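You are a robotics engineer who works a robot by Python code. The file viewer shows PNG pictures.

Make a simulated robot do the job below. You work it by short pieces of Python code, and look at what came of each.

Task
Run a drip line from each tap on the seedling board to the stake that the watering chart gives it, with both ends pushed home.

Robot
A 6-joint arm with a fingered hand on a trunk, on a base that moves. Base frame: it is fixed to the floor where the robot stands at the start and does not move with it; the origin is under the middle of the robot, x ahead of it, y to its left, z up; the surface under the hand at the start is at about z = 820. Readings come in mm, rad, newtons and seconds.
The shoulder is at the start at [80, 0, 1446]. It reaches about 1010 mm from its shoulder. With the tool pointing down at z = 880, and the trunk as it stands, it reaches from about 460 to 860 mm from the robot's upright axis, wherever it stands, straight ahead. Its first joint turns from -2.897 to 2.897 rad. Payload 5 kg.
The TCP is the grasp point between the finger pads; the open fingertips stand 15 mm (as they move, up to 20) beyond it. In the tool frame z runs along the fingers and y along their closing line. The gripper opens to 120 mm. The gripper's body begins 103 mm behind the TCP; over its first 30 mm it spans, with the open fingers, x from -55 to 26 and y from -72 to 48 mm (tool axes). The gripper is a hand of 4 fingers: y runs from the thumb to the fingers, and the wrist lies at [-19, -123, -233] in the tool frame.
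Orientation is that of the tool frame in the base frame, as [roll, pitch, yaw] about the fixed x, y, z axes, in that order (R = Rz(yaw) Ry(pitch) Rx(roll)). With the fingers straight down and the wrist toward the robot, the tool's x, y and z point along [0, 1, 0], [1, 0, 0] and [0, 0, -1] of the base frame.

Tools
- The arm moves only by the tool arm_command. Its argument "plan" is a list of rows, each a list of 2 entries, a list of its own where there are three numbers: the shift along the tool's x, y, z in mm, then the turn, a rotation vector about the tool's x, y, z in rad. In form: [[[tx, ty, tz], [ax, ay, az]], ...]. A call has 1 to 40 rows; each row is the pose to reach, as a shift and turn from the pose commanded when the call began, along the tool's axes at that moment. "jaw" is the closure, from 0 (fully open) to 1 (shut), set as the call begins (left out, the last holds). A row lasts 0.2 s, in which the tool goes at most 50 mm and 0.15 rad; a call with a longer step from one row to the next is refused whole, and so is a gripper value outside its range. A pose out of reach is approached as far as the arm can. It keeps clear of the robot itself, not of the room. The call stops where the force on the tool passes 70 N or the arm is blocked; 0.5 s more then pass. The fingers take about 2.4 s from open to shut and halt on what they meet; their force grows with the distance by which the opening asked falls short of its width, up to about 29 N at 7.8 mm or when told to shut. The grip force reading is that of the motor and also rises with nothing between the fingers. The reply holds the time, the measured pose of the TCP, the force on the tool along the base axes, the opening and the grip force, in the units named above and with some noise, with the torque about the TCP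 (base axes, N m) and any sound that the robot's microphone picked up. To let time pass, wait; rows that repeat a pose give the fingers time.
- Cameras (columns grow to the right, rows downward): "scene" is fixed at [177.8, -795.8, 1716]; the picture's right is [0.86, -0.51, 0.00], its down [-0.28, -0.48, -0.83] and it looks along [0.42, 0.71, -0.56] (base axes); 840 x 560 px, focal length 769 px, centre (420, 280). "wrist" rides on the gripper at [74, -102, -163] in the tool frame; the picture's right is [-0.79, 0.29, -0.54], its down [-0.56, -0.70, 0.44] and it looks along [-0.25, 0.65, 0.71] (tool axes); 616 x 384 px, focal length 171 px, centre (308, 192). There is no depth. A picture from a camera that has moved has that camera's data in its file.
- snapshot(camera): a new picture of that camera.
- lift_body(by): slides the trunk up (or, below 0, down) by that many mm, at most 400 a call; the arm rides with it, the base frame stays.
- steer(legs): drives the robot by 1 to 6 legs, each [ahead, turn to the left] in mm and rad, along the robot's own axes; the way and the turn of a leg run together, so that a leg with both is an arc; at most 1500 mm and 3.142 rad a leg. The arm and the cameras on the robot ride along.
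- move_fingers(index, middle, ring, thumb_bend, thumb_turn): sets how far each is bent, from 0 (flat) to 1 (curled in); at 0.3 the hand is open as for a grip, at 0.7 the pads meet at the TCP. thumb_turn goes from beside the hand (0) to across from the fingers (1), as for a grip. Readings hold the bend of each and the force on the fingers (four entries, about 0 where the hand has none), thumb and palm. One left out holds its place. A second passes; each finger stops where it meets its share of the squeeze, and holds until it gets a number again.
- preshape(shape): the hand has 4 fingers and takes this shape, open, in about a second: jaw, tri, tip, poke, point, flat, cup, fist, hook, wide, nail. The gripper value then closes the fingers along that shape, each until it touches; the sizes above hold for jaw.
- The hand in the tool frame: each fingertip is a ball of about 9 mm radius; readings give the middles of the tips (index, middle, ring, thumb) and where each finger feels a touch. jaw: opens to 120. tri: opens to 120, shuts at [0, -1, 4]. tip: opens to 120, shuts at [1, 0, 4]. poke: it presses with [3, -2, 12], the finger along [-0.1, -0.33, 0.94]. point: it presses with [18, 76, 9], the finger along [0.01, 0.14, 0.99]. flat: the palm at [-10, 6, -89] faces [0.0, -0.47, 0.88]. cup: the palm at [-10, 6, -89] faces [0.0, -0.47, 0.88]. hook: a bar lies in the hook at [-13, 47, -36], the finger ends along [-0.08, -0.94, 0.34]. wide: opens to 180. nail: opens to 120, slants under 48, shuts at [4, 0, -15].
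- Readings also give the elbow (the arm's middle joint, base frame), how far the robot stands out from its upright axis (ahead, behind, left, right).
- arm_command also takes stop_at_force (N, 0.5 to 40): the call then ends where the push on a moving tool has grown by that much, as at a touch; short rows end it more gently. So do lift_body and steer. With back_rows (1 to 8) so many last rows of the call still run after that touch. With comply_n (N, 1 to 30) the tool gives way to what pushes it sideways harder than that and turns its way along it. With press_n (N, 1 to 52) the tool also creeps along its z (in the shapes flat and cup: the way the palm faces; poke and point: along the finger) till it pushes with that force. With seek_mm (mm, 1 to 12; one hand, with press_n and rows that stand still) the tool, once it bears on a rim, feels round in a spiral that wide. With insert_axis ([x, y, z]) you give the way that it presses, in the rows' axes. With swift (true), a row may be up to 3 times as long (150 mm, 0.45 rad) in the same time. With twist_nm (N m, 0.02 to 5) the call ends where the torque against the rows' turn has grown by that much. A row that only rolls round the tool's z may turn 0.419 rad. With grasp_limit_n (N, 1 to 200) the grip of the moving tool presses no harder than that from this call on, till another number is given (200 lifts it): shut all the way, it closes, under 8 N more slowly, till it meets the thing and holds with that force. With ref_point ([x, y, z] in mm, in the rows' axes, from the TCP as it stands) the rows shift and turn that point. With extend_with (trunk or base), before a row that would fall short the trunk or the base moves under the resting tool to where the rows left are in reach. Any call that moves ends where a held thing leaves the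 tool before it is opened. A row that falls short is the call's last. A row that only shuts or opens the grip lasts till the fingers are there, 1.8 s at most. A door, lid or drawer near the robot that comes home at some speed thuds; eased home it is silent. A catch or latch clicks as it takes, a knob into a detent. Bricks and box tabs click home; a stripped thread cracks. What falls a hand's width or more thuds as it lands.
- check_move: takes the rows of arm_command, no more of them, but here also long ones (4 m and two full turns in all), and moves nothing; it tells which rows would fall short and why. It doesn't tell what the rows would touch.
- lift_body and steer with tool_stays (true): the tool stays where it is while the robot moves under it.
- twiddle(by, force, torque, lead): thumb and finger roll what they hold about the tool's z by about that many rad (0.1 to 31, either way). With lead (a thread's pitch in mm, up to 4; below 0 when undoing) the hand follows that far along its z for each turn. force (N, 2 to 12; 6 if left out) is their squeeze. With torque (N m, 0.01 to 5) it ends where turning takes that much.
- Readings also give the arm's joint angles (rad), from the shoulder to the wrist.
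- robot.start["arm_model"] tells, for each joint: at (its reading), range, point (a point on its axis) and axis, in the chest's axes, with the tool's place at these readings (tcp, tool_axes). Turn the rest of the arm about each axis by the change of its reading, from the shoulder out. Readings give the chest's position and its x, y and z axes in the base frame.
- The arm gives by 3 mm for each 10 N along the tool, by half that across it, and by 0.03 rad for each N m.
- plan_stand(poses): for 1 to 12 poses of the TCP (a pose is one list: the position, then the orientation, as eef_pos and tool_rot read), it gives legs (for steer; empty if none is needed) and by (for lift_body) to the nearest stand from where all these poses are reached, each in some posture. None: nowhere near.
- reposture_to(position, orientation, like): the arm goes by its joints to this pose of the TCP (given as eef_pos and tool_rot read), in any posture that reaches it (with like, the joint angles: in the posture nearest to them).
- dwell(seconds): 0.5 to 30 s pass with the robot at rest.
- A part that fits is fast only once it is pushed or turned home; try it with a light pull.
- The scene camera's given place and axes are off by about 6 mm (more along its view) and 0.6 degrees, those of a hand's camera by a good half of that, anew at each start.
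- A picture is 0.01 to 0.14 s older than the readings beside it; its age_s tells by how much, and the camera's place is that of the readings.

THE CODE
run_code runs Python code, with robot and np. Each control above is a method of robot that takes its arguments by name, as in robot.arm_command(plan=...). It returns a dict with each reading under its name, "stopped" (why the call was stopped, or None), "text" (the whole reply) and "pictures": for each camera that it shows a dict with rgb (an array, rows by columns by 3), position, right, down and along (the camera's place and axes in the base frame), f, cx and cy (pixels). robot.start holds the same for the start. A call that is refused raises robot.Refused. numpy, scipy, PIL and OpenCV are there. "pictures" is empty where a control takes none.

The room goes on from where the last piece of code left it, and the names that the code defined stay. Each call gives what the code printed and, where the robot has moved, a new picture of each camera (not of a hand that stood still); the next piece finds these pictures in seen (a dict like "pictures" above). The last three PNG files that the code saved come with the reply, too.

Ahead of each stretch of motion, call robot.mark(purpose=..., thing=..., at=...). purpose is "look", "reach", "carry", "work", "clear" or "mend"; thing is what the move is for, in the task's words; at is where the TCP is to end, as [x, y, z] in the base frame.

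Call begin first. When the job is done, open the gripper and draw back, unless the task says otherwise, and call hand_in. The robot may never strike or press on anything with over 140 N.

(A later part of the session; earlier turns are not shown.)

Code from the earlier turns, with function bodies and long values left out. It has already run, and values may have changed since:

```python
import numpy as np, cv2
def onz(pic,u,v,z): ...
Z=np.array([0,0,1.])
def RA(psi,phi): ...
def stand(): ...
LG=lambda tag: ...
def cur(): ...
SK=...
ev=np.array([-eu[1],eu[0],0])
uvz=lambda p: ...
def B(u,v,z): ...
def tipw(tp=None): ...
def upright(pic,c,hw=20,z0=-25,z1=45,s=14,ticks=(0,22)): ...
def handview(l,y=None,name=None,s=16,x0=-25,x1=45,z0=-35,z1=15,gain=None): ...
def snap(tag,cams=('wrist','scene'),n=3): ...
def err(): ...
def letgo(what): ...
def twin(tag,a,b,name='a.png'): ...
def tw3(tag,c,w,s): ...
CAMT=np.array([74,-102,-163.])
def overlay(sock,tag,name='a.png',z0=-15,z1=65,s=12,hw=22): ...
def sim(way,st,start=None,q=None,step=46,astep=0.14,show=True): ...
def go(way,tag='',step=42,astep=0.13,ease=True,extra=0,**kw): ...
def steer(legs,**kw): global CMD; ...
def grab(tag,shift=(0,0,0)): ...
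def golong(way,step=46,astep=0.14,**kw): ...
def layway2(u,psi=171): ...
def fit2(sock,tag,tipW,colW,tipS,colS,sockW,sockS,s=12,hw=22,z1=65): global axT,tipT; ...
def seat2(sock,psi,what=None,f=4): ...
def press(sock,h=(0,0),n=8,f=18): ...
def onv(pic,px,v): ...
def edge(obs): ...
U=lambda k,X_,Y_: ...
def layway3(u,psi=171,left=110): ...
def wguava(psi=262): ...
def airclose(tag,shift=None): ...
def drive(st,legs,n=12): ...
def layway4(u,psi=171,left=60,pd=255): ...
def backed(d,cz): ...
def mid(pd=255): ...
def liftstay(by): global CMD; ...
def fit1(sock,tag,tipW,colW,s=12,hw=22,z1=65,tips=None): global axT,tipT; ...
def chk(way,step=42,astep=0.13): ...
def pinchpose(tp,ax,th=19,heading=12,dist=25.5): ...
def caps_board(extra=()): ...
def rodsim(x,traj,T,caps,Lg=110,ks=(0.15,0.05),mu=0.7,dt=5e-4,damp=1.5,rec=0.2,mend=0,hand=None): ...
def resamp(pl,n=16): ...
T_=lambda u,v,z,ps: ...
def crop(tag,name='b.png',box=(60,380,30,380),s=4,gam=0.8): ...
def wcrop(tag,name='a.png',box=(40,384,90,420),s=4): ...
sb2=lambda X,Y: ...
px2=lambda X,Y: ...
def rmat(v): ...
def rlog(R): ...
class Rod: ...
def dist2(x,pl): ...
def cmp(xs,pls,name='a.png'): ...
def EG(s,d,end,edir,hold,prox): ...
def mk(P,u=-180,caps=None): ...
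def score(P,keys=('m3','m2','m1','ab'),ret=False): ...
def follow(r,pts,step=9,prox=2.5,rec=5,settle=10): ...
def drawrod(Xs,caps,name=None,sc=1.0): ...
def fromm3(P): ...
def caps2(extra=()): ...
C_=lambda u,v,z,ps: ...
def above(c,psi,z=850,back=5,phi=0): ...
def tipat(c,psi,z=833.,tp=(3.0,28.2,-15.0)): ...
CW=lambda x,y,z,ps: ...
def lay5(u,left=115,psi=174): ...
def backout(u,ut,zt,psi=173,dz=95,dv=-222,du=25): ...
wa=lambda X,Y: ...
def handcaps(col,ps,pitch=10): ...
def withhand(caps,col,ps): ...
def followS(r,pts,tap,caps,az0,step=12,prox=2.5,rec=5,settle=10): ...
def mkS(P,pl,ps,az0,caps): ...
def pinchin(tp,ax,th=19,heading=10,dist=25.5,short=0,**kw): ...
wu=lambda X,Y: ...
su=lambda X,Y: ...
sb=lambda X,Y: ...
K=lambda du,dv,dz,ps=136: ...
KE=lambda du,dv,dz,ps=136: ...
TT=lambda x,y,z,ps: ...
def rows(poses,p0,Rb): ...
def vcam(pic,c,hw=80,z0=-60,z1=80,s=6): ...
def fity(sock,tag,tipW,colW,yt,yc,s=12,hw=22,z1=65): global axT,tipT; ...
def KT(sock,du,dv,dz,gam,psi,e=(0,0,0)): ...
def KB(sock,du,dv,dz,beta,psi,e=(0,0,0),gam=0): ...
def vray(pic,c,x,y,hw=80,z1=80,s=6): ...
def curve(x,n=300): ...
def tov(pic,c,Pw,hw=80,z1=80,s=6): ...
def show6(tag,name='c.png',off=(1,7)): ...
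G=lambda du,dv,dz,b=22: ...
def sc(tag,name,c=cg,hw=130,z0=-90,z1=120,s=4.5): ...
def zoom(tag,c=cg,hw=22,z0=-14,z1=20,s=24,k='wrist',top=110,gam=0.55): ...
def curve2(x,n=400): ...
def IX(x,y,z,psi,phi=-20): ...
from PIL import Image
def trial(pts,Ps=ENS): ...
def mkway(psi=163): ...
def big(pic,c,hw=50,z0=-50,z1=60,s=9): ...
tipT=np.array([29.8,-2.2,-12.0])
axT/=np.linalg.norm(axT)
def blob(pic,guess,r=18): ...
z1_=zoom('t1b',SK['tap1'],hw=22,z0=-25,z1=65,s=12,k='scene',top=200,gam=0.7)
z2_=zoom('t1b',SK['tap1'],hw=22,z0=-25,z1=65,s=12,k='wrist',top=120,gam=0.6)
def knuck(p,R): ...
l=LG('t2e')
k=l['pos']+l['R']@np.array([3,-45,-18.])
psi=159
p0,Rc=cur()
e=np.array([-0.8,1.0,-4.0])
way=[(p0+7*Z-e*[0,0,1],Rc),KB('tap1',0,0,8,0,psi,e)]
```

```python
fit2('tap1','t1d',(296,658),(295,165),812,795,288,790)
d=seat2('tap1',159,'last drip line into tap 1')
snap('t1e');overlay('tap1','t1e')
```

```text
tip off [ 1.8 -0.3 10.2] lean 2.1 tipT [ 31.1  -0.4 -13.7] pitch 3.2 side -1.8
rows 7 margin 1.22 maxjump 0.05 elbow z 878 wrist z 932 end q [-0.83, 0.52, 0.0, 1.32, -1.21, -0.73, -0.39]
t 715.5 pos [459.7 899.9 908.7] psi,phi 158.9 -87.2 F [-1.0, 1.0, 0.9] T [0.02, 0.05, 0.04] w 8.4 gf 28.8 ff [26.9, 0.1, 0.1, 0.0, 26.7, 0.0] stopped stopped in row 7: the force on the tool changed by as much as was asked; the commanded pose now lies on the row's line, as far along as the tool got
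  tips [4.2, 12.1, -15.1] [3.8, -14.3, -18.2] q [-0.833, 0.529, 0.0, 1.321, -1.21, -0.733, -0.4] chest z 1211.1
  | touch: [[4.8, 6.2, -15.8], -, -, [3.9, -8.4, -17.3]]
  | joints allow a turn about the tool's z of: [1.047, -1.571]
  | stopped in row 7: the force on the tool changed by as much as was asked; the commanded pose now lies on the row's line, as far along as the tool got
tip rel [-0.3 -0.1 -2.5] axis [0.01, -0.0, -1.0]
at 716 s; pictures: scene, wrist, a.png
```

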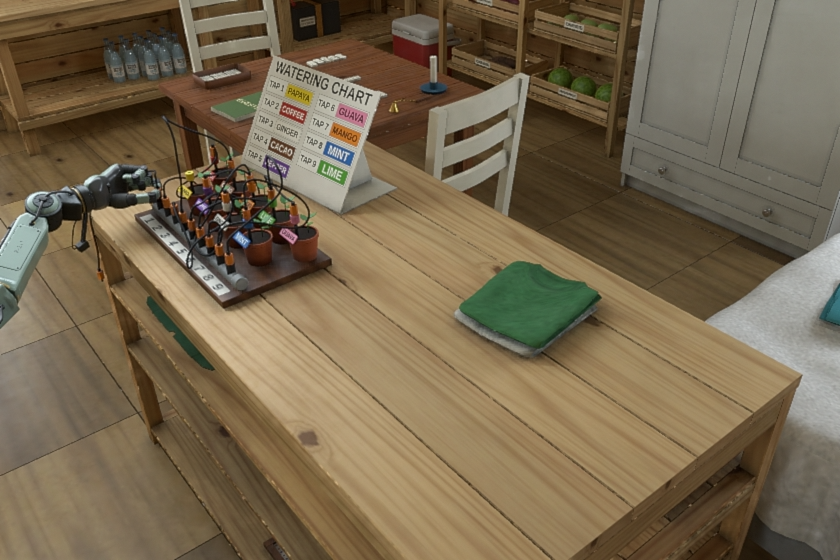

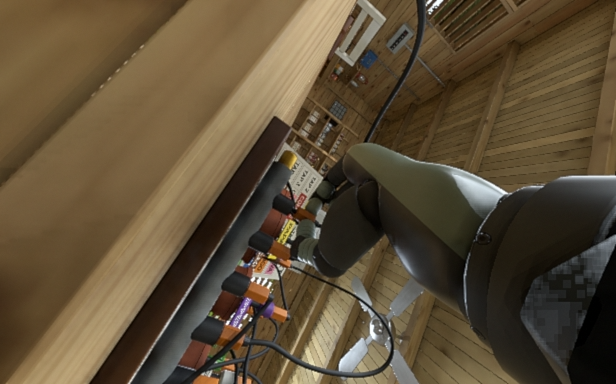

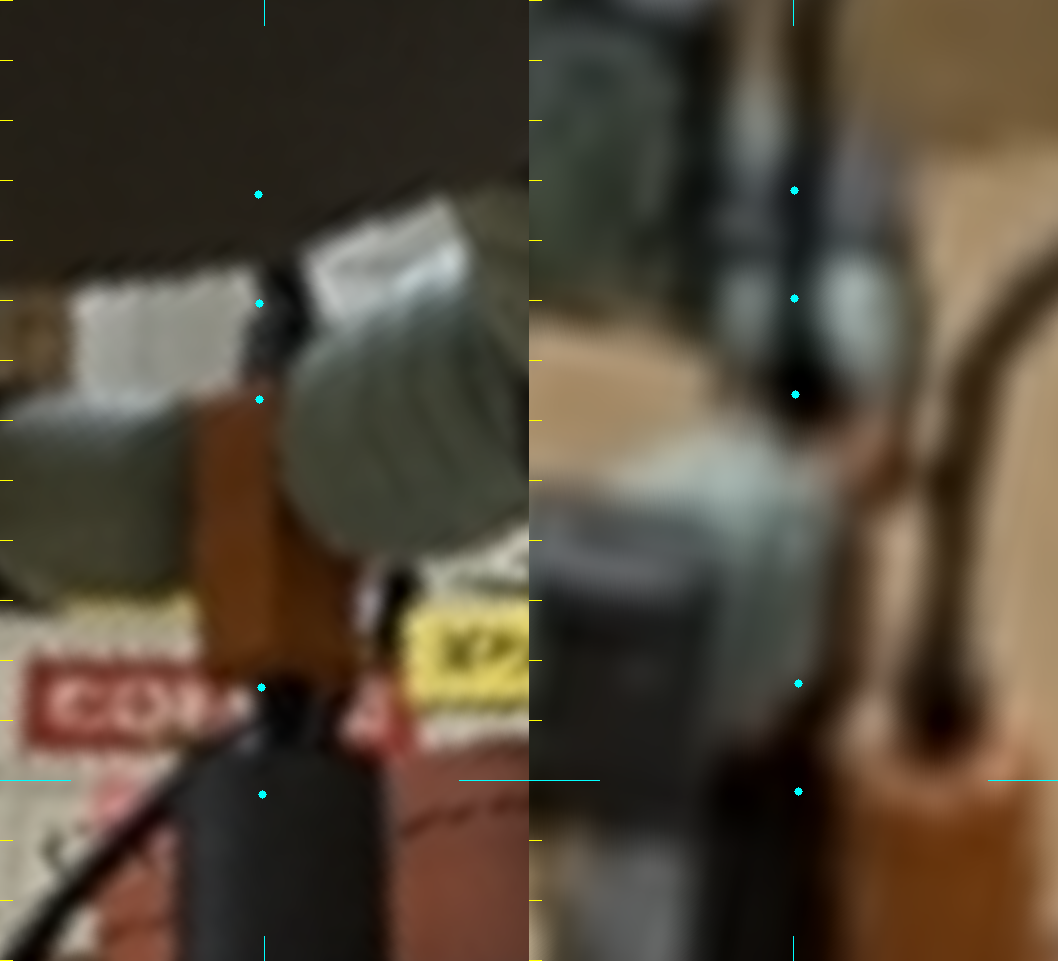

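```python
ok=press('tap1',(0,0),n=8,f=20)
snap('t1f');overlay('tap1','t1f')
```

```text
rows 8 margin 1.25 maxjump 0.00 elbow z 880 wrist z 937 end q [-0.83, 0.53, 0.0, 1.32, -1.21, -0.74, -0.4]
t 717.6 pos [458.1 901.  899.6] psi,phi 159.1 -87.3 F [0.7, 2.3, 17.2] T [0.25, 0.24, -0.03] w 8.3 gf 29.1 ff [25.9, 0.0, 0.0, 0.0, 23.7, 0.0] stopped None
  tips [5.1, 11.4, -14.9] [2.4, -13.4, -18.2] q [-0.833, 0.525, 0.0, 1.292, -1.255, -0.717, -0.337] chest z 1211.1
  | mean force: [-0.03, 2.53, 12.9]
  | touch: [[5.9, 7.4, -17.0], -, -, [2.1, -6.9, -16.8]]
  | joints allow a turn about the tool's z of: [1.047, -1.571]
  | heard: snap
tip rel [ -1.7   1.3 -11.7] SNAP
at 718 s; pictures: scene, wrist, a.png
```

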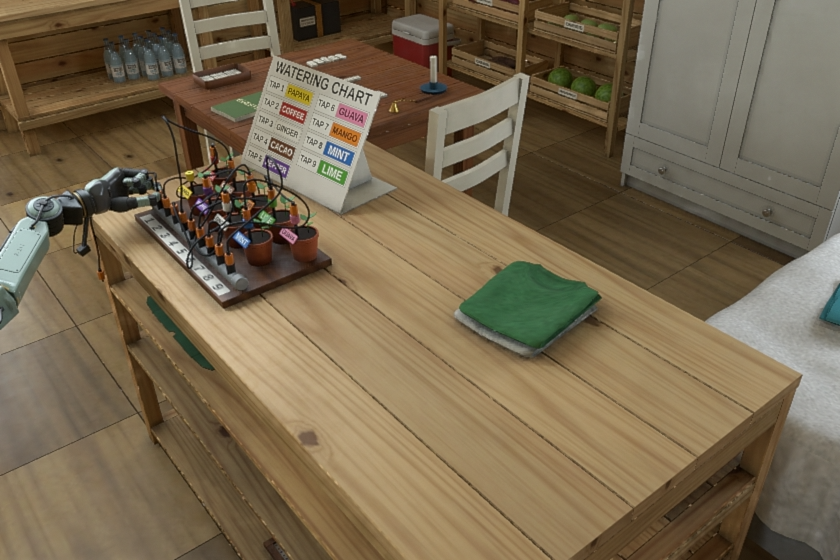

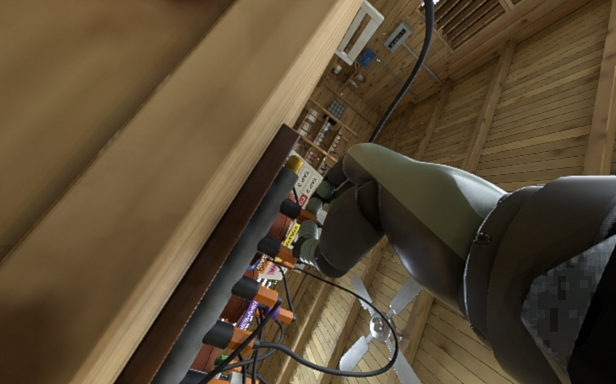

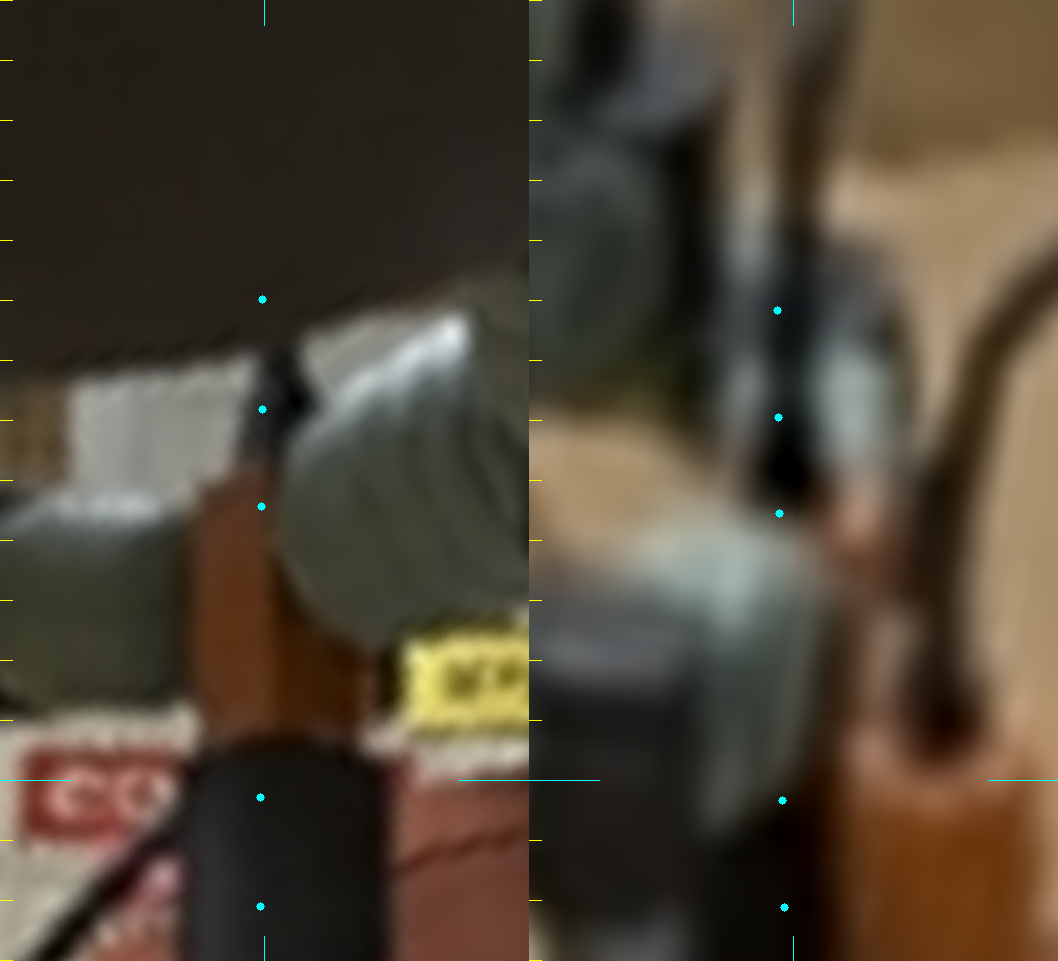

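```python
letgo('last drip line at tap 1')
snap('t1g');Pc=LG('t1g')['pics']
crop('t1g','b.png',box=(140,320,20,220),s=5)
Image.fromarray(np.hstack([big(Pc['wrist'],SK['tap1'],60,-30,60,5),big(Pc['scene'],SK['tap1'],60,-30,60,5)])).save('a.png')
for z in (650,665,680,695): print(z,uvz(onz(Pc['scene'],100.5,276,z)))
```

```text
t 718.5 pos [459.3 900.3 901.2] psi,phi 158.9 -87.2 F [-0.8, 1.1, 2.2] T [0.13, 0.02, -0.01] w 8.4 gf 29.1 ff [26.2, 0.0, 0.1, 0.0, 25.6, 0.0] stopped None
  tips [5.1, 11.4, -14.9] [3.1, -13.6, -18.5] q [-0.833, 0.525, 0.0, 1.304, -1.234, -0.726, -0.367] chest z 1211.4
  | mean force: [-0.29, 1.82, 8.53]
  | touch: [[4.0, 5.8, -15.6], -, -, [2.4, -7.0, -16.5]]
  | joints allow a turn about the tool's z of: [1.047, -1.571]
t 720.0 pos [461.2 898.5 900.8] psi,phi 158.8 -87.3 F [0.1, -0.2, -0.1] T [0.0, 0.03, 0.0] w 27.5 gf 0.1 ff [0.1, 0.0, 0.0, 0.0, 0.0, 0.0] stopped None
  tips [3.3, 23.1, -15.0] [2.2, -22.6, -16.9] q [-0.833, 0.525, 0.0, 1.302, -1.236, -0.724, -0.367] chest z 1211.2
  | mean force: [-0.68, 0.88, 1.3]
  | joints allow a turn about the tool's z of: [1.047, -1.571]
650 [-508.8 -143.7  650. ]
665 [-483.6 -148.8  665. ]
680 [-458.4 -153.9  680. ]
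695 [-433.3 -159.   695. ]
at 720 s; pictures: scene, wrist, b.png, a.png
```

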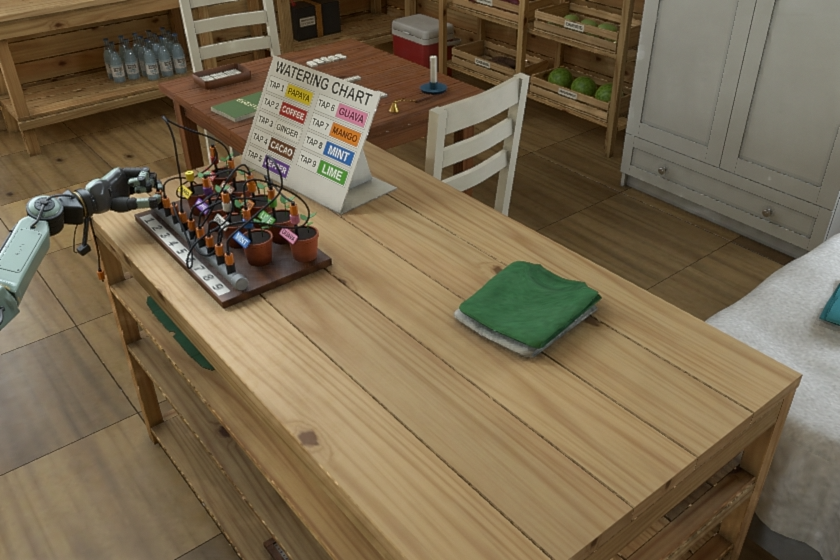

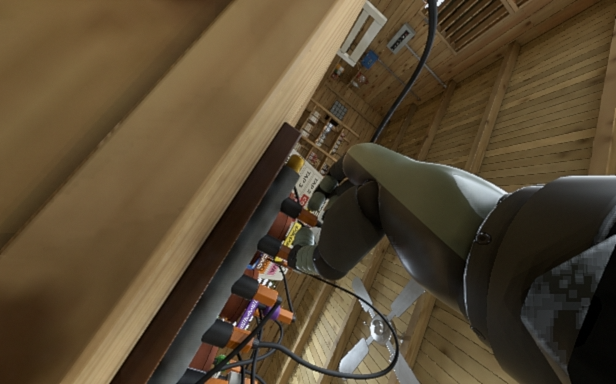

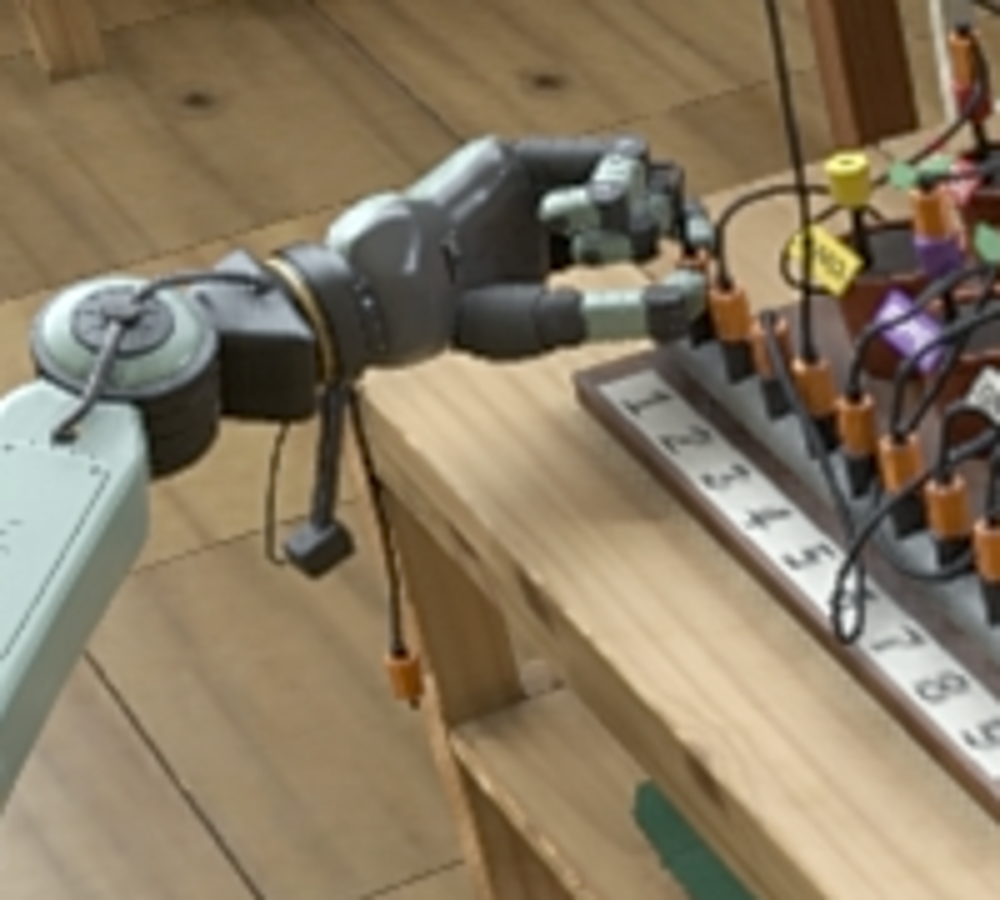

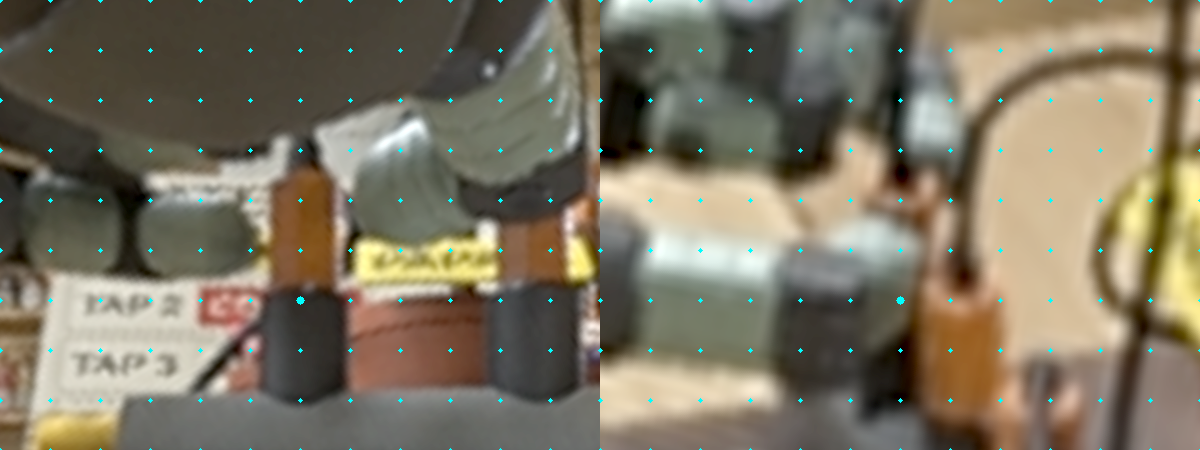

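```python
p0,Rc=cur()
pl_=B(-432,-224,730)
way=[(p0-28*Rc[:,2]+2*Z,Rc),(B(-358,-70,908),RA(166,-86)),(B(-356,-135,910),RA(174,-85)),(B(-372,-207,868),RA(180,-81)),(pl_,RA(183,-73))]
t=sim(way,stand(),step=36,astep=0.13);chk(way)
for p,R in way: print('tcp',uvz(p).round(0),'cam',uvz(p+R@CAMT).round(0),'thumb',uvz(p+R@np.array([3,-58,-20.])).round(0),'index',uvz(p+R@np.array([4,75,-60.])).round(0))
robot.mark(purpose='reach',thing='free end of drip line 1',at=[float(v) for v in B(-485,-133,668)])
go(way,step=36,jaw=0.7)
snap('hg1');Pc=LG('hg1')['pics']
im=Pc['wrist']['rgb'].astype(float)[120:300,200:400];im=(255*(im/200).clip(0,1)**0.75).astype(np.uint8)
Image.fromarray(im).resize((1000,900),Image.BICUBIC).save('a.png')
crop('hg1','b.png',box=(140,320,20,220),s=5)
```

```text
rows 12 margin 0.62 maxjump 0.18 elbow z 808 wrist z 817 end q [-1.13, 0.14, 0.0, 1.56, -0.97, -0.64, -0.39]
   clearance 122 [-369. -266.  929.]
every row is in reach
fingertips at the last pose, as now bent (base frame): [[197.0, 967.0, 731.0], [163.0, 938.0, 759.0], [160.0, 934.0, 782.0], [199.0, 921.0, 733.0]]
tcp [-366.  -11.  903.] cam [-360. -205.  834.] thumb [-325.  -57.  899.] index [-461.  -27.  904.]
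tcp [-358.  -70.  908.] cam [-326. -264.  846.] thumb [-312. -110.  906.] index [-450.  -98.  908.]
tcp [-356. -135.  910.] cam [-298. -323.  850.] thumb [-305. -169.  909.] index [-443. -175.  911.]
tcp [-372. -207.  868.] cam [-295. -392.  820.] thumb [-317. -235.  868.] index [-455. -256.  873.]
tcp [-432. -224.  730.] cam [-346. -410.  707.] thumb [-376. -249.  733.] index [-512. -276.  744.]
rows 12 margin 0.62 maxjump 0.18 elbow z 808 wrist z 817 end q [-1.13, 0.14, 0.0, 1.56, -0.97, -0.64, -0.39]
t 723.0 pos [213.1 944.8 729.5] psi,phi 182.8 -72.9 F [0.2, -1.0, -0.3] T [-0.02, -0.02, 0.01] w 35.4 gf 0.0 ff [0.1, 0.1, 0.0, 0.0, 0.1, 0.0] stopped None
  tips [3.0, 27.5, -15.5] [3.2, -27.2, -16.4] q [-1.129, 0.134, 0.0, 1.56, -0.979, -0.641, -0.375] chest z 1211.2
  | joints allow a turn about the tool's z of: [1.571, -2.443]
  err [-1.1 -1.1 -0.5] [0.1 0.1 0.2]
at 723 s; pictures: scene, wrist, a.png, b.png
```

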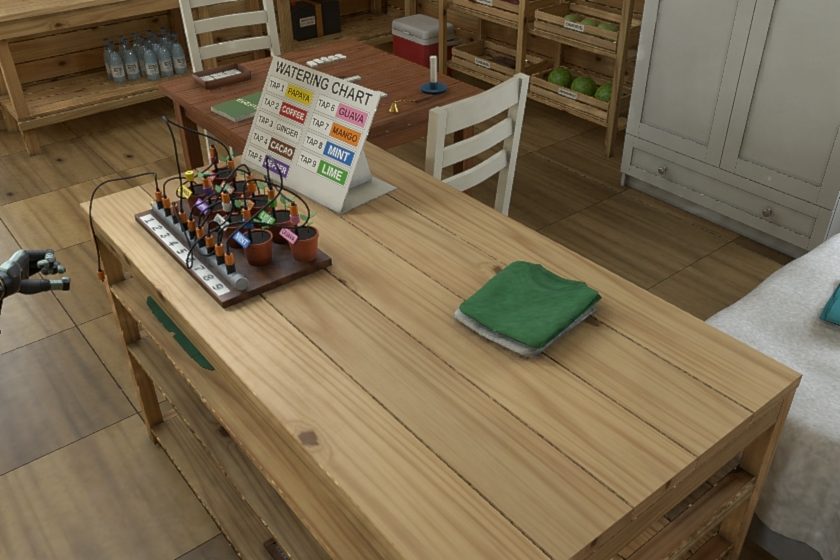

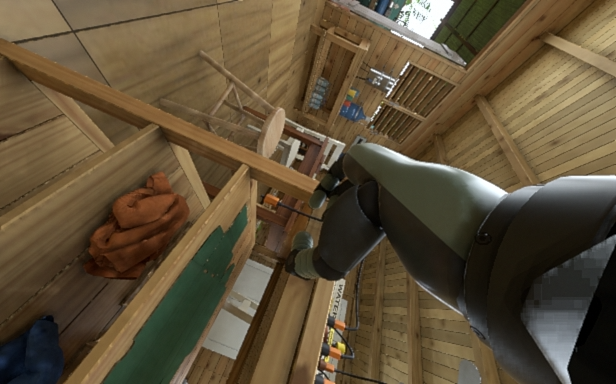

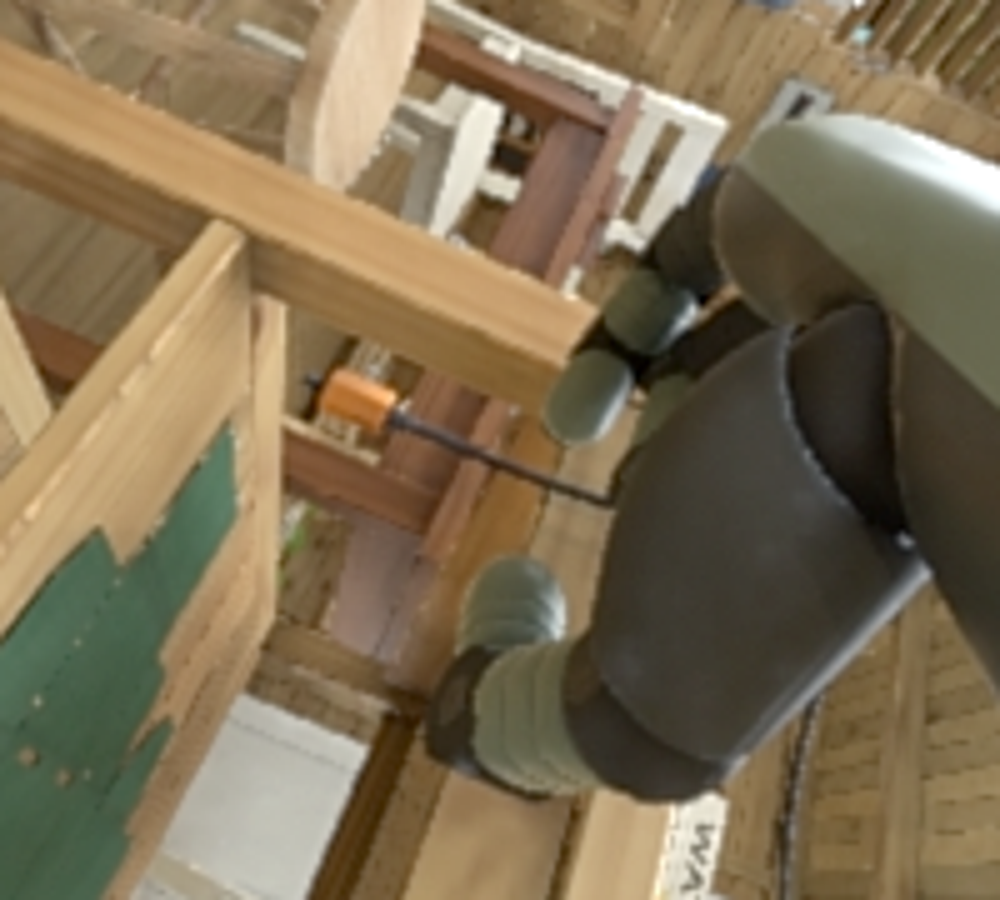

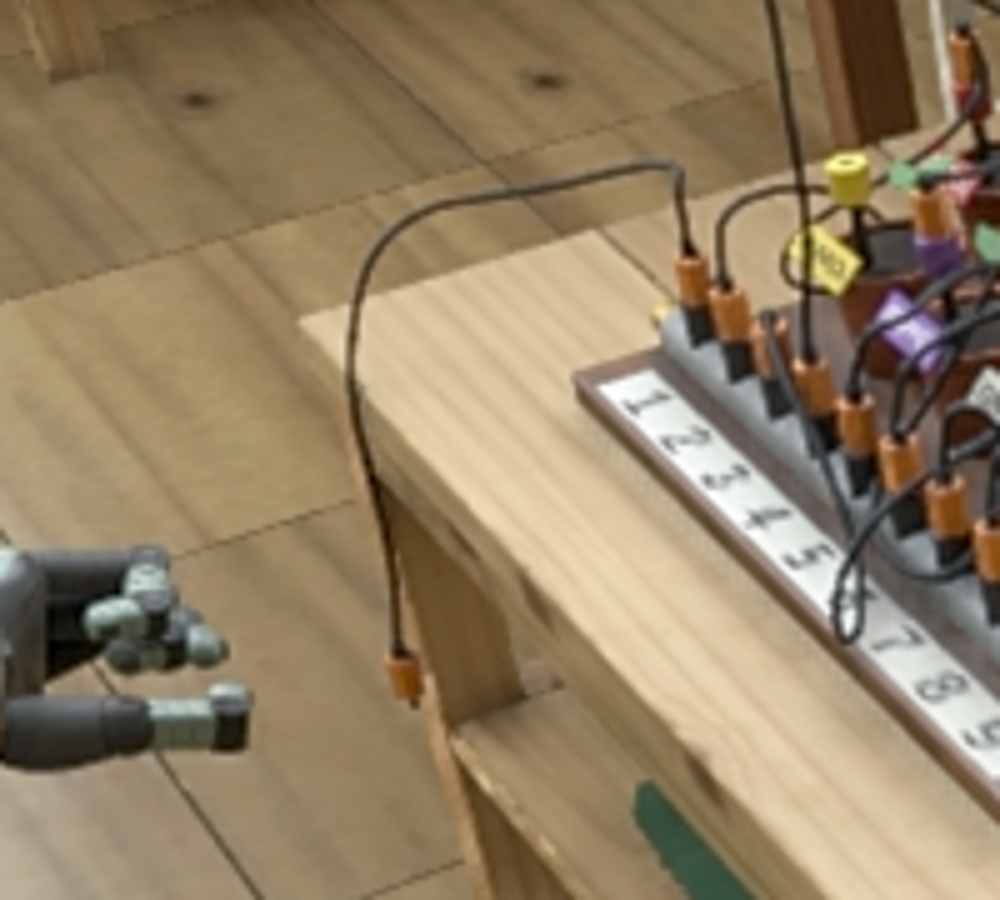

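```python
c=twin('hg1',(271.2,199.8),(100.5,275.1))
```

```text
centre [-482.9 -148.6  669. ] [array([-0.6,  0.1]), array([-0.2, -0.3])]
at 723 s; pictures: a.png
```

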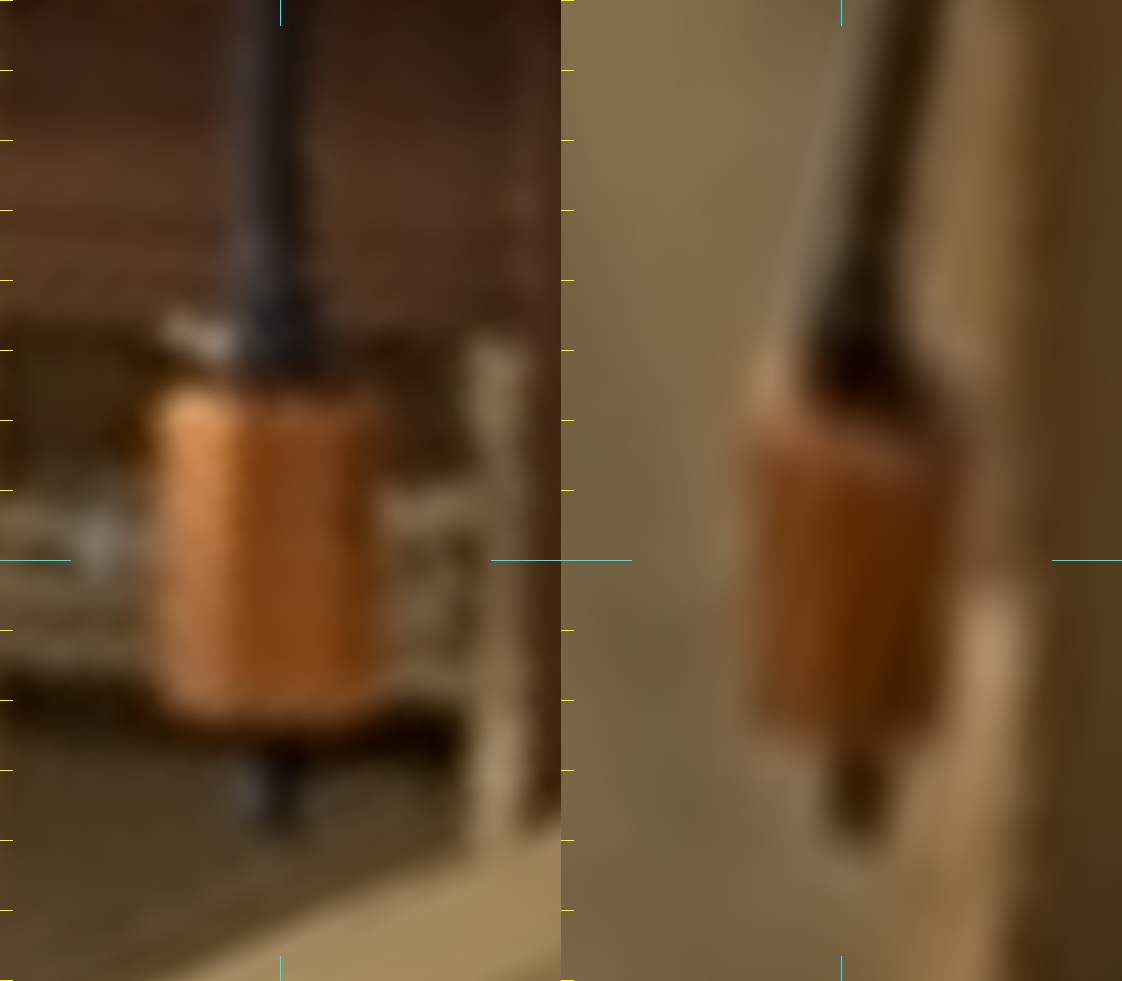

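```python
tp=tw3('hg1',c,(274,845),(857,850));cl=tw3('hg1',c,(272,280),(860,290))
ax=(tp-cl)/np.linalg.norm(tp-cl);print(np.round(ax,3).tolist())
p,R=pinchpose(tp,ax,18,7,25.5)
pre=p-30*R[:,2]-np.array([1,-3,-2.])
t=sim([(pre,R),(p,R)],stand(),step=20)
for nm,q_ in(('index tip',(3,28,-15)),('index joint',(4,60,-20)),('ring',(-36,50,-40))): print(nm,uvz(p+R@np.array(q_,float)))
tT,aT=tipT.copy(),axT.copy()
tipT=np.array([26.4,-4.8,-9.5]);axT=np.array([0.948,-0.13,0.29]);axT/=np.linalg.norm(axT)
for ps in (165,178,186):
    t2=sim([(p-45*ev+12*Z,R),C_(-460,-208,800,184),C_(-425,-205,910,ps),C_(-375,-120,1030,ps),C_(-345,0,1030,ps),KB('papaya',0,0,16,0,ps),KB('papaya',0,0,-9,0,ps)],stand(),start=(p,R),q=t['Q'][-1],step=36,astep=0.13)
robot.mark(purpose='reach',thing='free end of drip line 1',at=[float(v) for v in p])
go([(pre,R)],step=35)
snap('hg1b');P_=LG('hg1b')['pics']
Image.fromarray(np.hstack([upright(P_[k],c,hw=20,z0=-30,z1=40,ticks=(0,)) for k in('wrist','scene')])).save('a.png')
```

```text
[-483.7 -147.4  648. ] [array([-0.3,  0.1]), array([-0.1, -0.1])]
[-483.7 -147.3  688.3] [array([-0.4,  0.1]), array([-0.2, -0.2])]
[-0.002, 0.0, -1.0]
rows 8 margin 1.01 maxjump 0.08 elbow z 815 wrist z 764 end q [-0.98, 0.38, 0.0, 1.05, -1.19, -0.33, -0.12]
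   clearance 168 [-366. -350.  764.]
index tip [-513.2 -147.3  674.5]
index joint [-545.3 -151.8  675.1]
ring [-535.4 -158.6  719.4]
rows 20 margin 0.67 maxjump 0.17 elbow z 822 wrist z 766 end q [-0.64, 0.63, 0.0, 1.43, -0.52, -0.72, -0.83]
   clearance 106 [-280. -166. 1029.]
rows 20 margin 0.56 maxjump 0.13 elbow z 822 wrist z 766 end q [-0.55, 0.59, 0.0, 1.5, -0.03, -0.67, -1.26]
   clearance 91 [-228. -151. 1029.]
rows 20 margin 0.52 maxjump 0.16 elbow z 819 wrist z 766 end q [-0.49, 0.59, 0.0, 1.5, 0.28, -0.69, -1.53]
   clearance 77 [-199. -135. 1029.]
rows 4 margin 1.07 maxjump 0.14 elbow z 817 wrist z 775 end q [-1.04, 0.34, 0.0, 1.16, -1.1, -0.4, -0.22]
t 724.2 pos [ 265.6 1010.2  684.9] psi,phi 186.8 -71.8 F [-0.4, 0.6, -0.9] T [-0.01, 0.01, 0.0] w 35.4 gf 0.0 ff [0.1, 0.0, 0.0, 0.1, 0.0, 0.1] stopped None
  tips [3.0, 27.5, -15.5] [3.2, -27.2, -16.4] q [-1.04, 0.332, 0.0, 1.168, -1.094, -0.408, -0.222] chest z 1211.2
  | joints allow a turn about the tool's z of: [0.0, 0.0]
  err [-2.5 -0.4  0.9] [0.2 0.1 0. ]
at 724 s; pictures: scene, wrist, a.png
```

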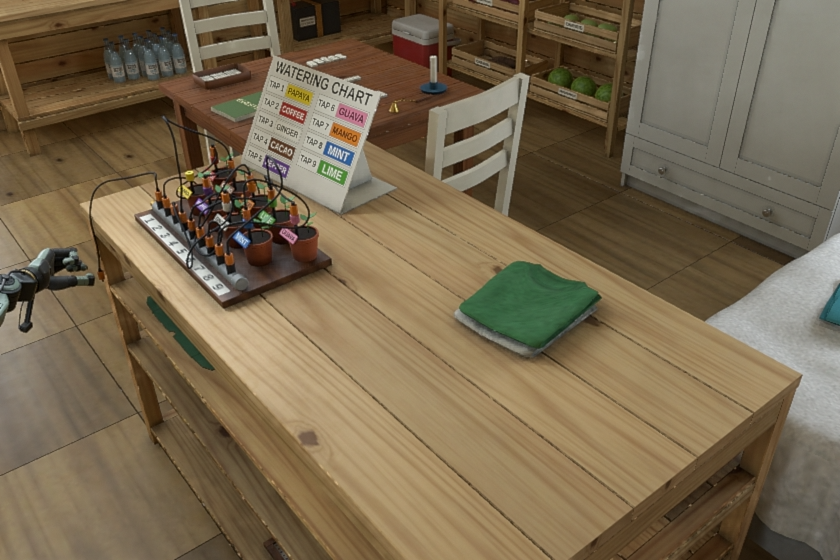

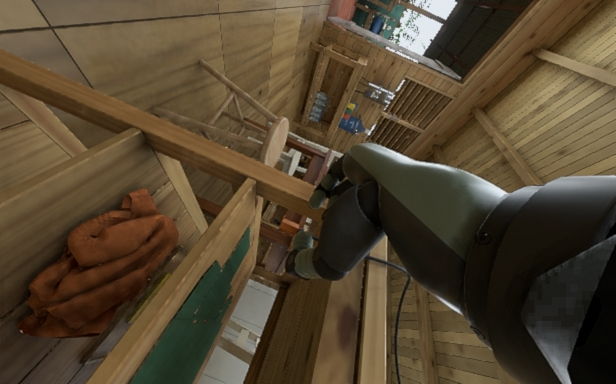

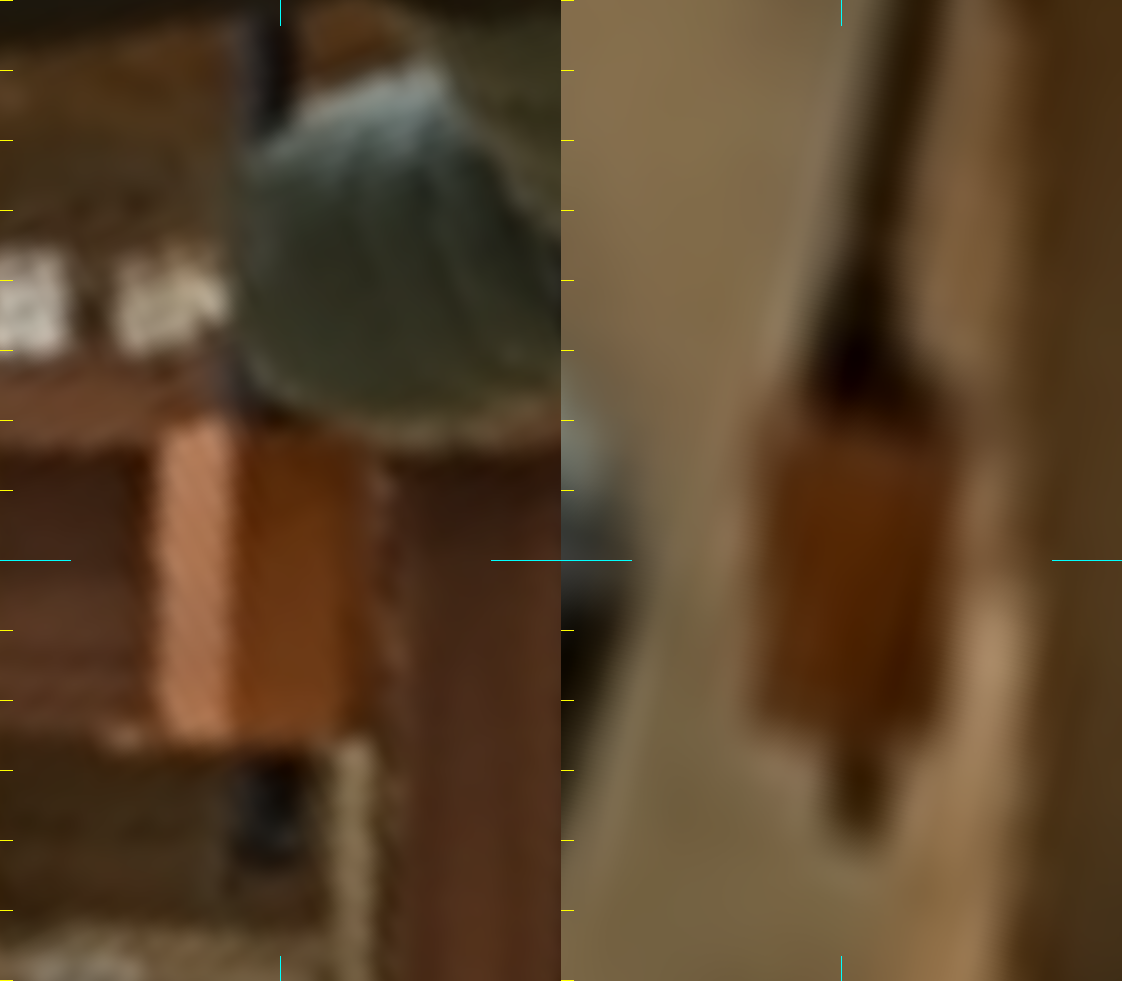

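```python
tp=tw3('hg1b',c,(268,868),(857,852))
pinchin(tp,ax,18,7,25.5,stop_at_force=3)
snap('hg1c')
handview(LG('hg1c'),y=-2.2,name='a.png')
P_=LG('hg1c')['pics']
Image.fromarray(np.hstack([upright(P_[k],c,hw=40,z0=-30,z1=40,s=7,ticks=(0,)) for k in('wrist','scene')])).save('b.png')
```

```text
[-484.6 -147.1  646.8] [array([-0.,  0.]), array([0. , 0.1])]
rows 4 margin 1.00 maxjump 0.04 elbow z 841 wrist z 763 end q [-0.98, 0.39, 0.0, 1.03, -1.21, -0.32, -0.1]
t 726.0 pos [ 298.7 1011.8  672.4] psi,phi 186.9 -71.8 F [-0.3, -0.5, -0.2] T [-0.02, 0.0, 0.02] w 35.4 gf 0.1 ff [0.0, 0.1, 0.0, 0.0, 0.0, 0.1] stopped None
  tips [3.0, 27.5, -15.5] [3.2, -27.2, -16.4] q [-0.986, 0.387, 0.0, 1.042, -1.201, -0.33, -0.113] chest z 1211.2
  | joints allow a turn about the tool's z of: [0.0, 0.0]
  err [-0.6 -0.9  0.7] [ 0.1  0.1 -0. ]
pinch point off (tool) [ 1.2  0.3 -0.8]
hand view y -2.2 x=X/16+-25 z=Y/16+-35
at 726 s; pictures: scene, wrist, a.png, b.png
```

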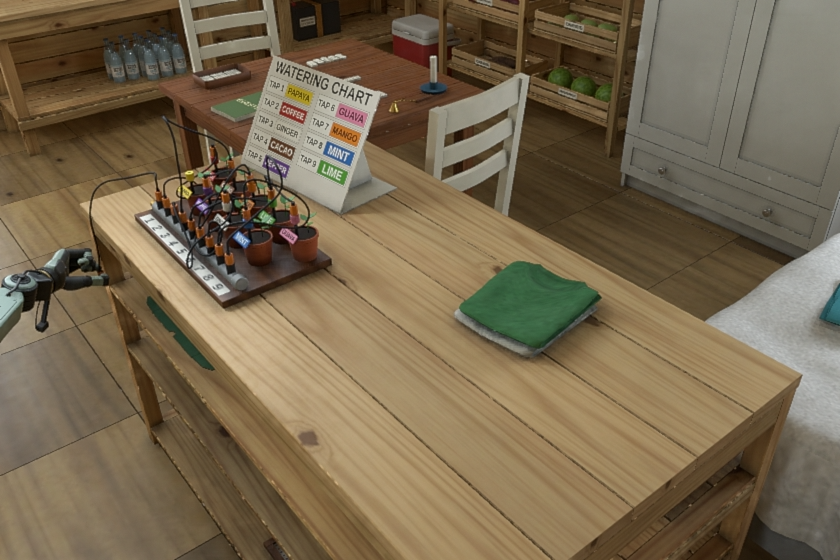

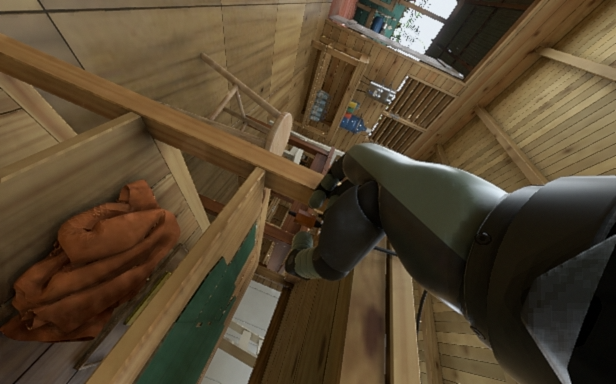

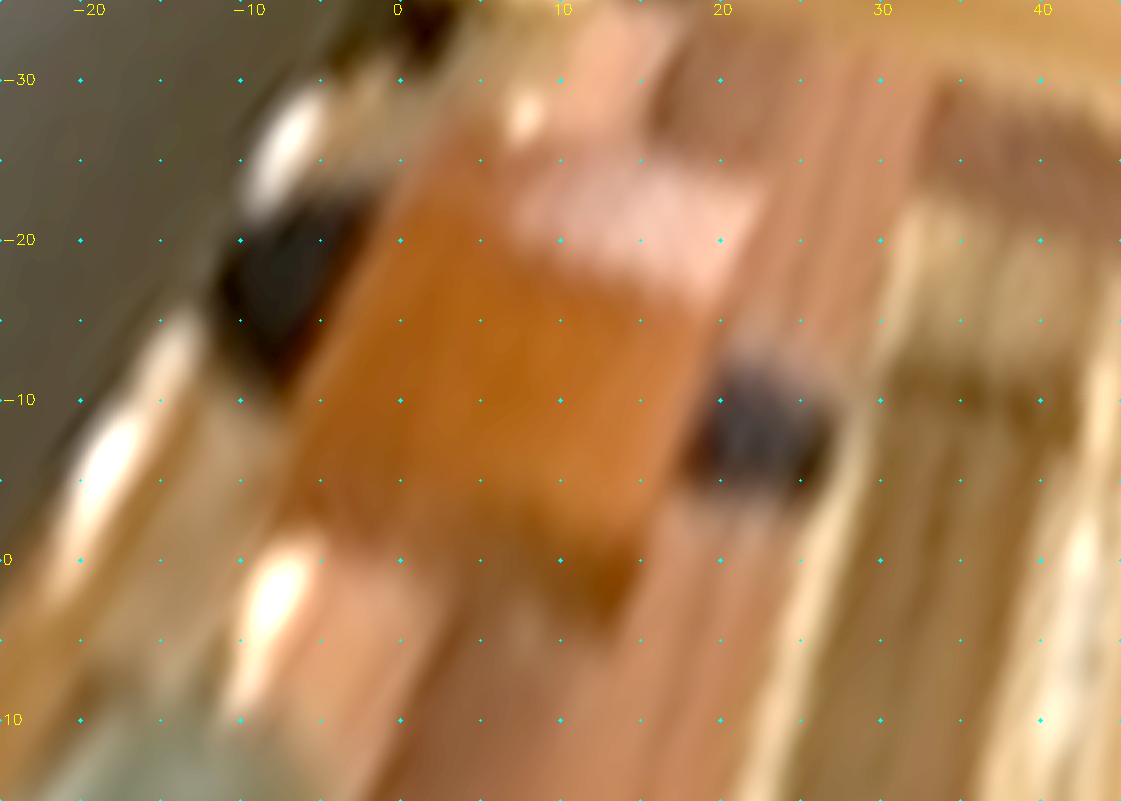

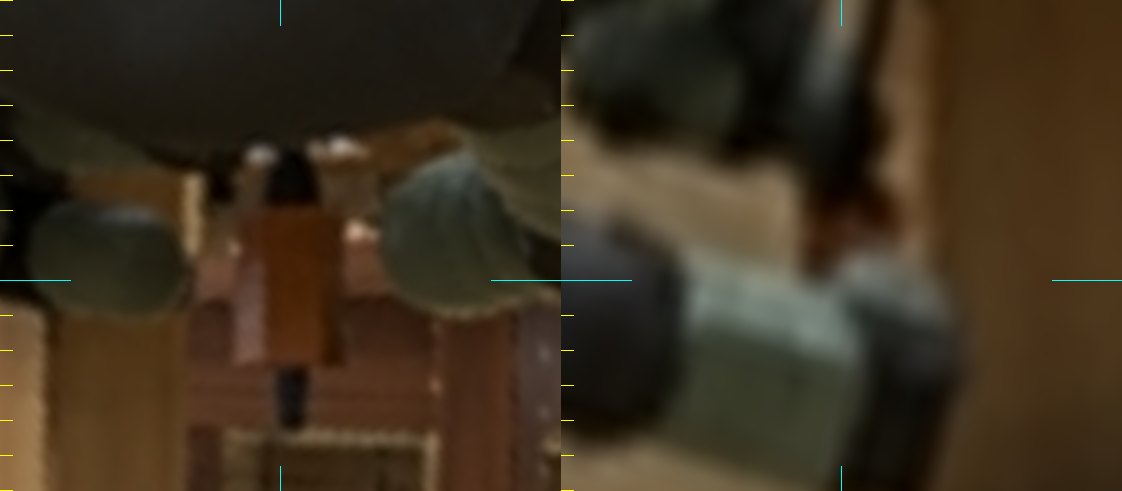

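```python
airclose('hg1d')
print(LG('hg1d')['tips'])
P_=LG('hg1d')['pics']
Image.fromarray(upright(P_['wrist'],c,hw=30,z0=-30,z1=40,s=12,ticks=(0,))).save('b.png')
```

```text
t 727.9 pos [ 298.6 1011.8  672.7] psi,phi 186.9 -71.8 F [-0.6, 1.0, -1.0] T [0.01, 0.02, -0.04] w 9.0 gf 6.1 ff [4.1, 0.0, 0.1, 0.0, 4.2, 0.1] stopped None
  tips [6.6, 11.4, -14.7] [4.1, -19.2, -16.7] q [-0.986, 0.387, 0.0, 1.044, -1.199, -0.33, -0.115] chest z 1211.2
  | mean force: [-0.14, 0.0, -0.12]
  | touch: [[5.6, 3.7, -17.3], -, -, [2.9, -10.3, -15.1]]
  | joints allow a turn about the tool's z of: [0.0, 0.0]
t 728.8 pos [ 298.7 1011.8  672.7] psi,phi 186.9 -71.8 F [0.0, -1.1, 0.0] T [0.03, -0.02, -0.02] w 6.2 gf 28.8 ff [26.8, 0.1, 0.1, 0.0, 26.8, 0.1] stopped None
  tips [4.4, 9.1, -14.9] [2.2, -17.0, -17.8] q [-0.986, 0.387, 0.0, 1.044, -1.199, -0.33, -0.113] chest z 1211.2
  | mean force: [-0.34, -0.2, 0.02]
  | touch: [[4.6, 4.2, -16.5], -, -, [2.7, -9.9, -15.7]]
  | joints allow a turn about the tool's z of: [0.0, 0.0]
hand view y -2.2 x=X/16+-25 z=Y/16+-35
[[  4.4   9.1 -14.9]
 [-12.1  -3.  -68.7]
 [-33.4  -5.7 -76.9]
 [  2.2 -17.  -17.8]]
at 729 s; pictures: scene, wrist, a.png, b.png
```

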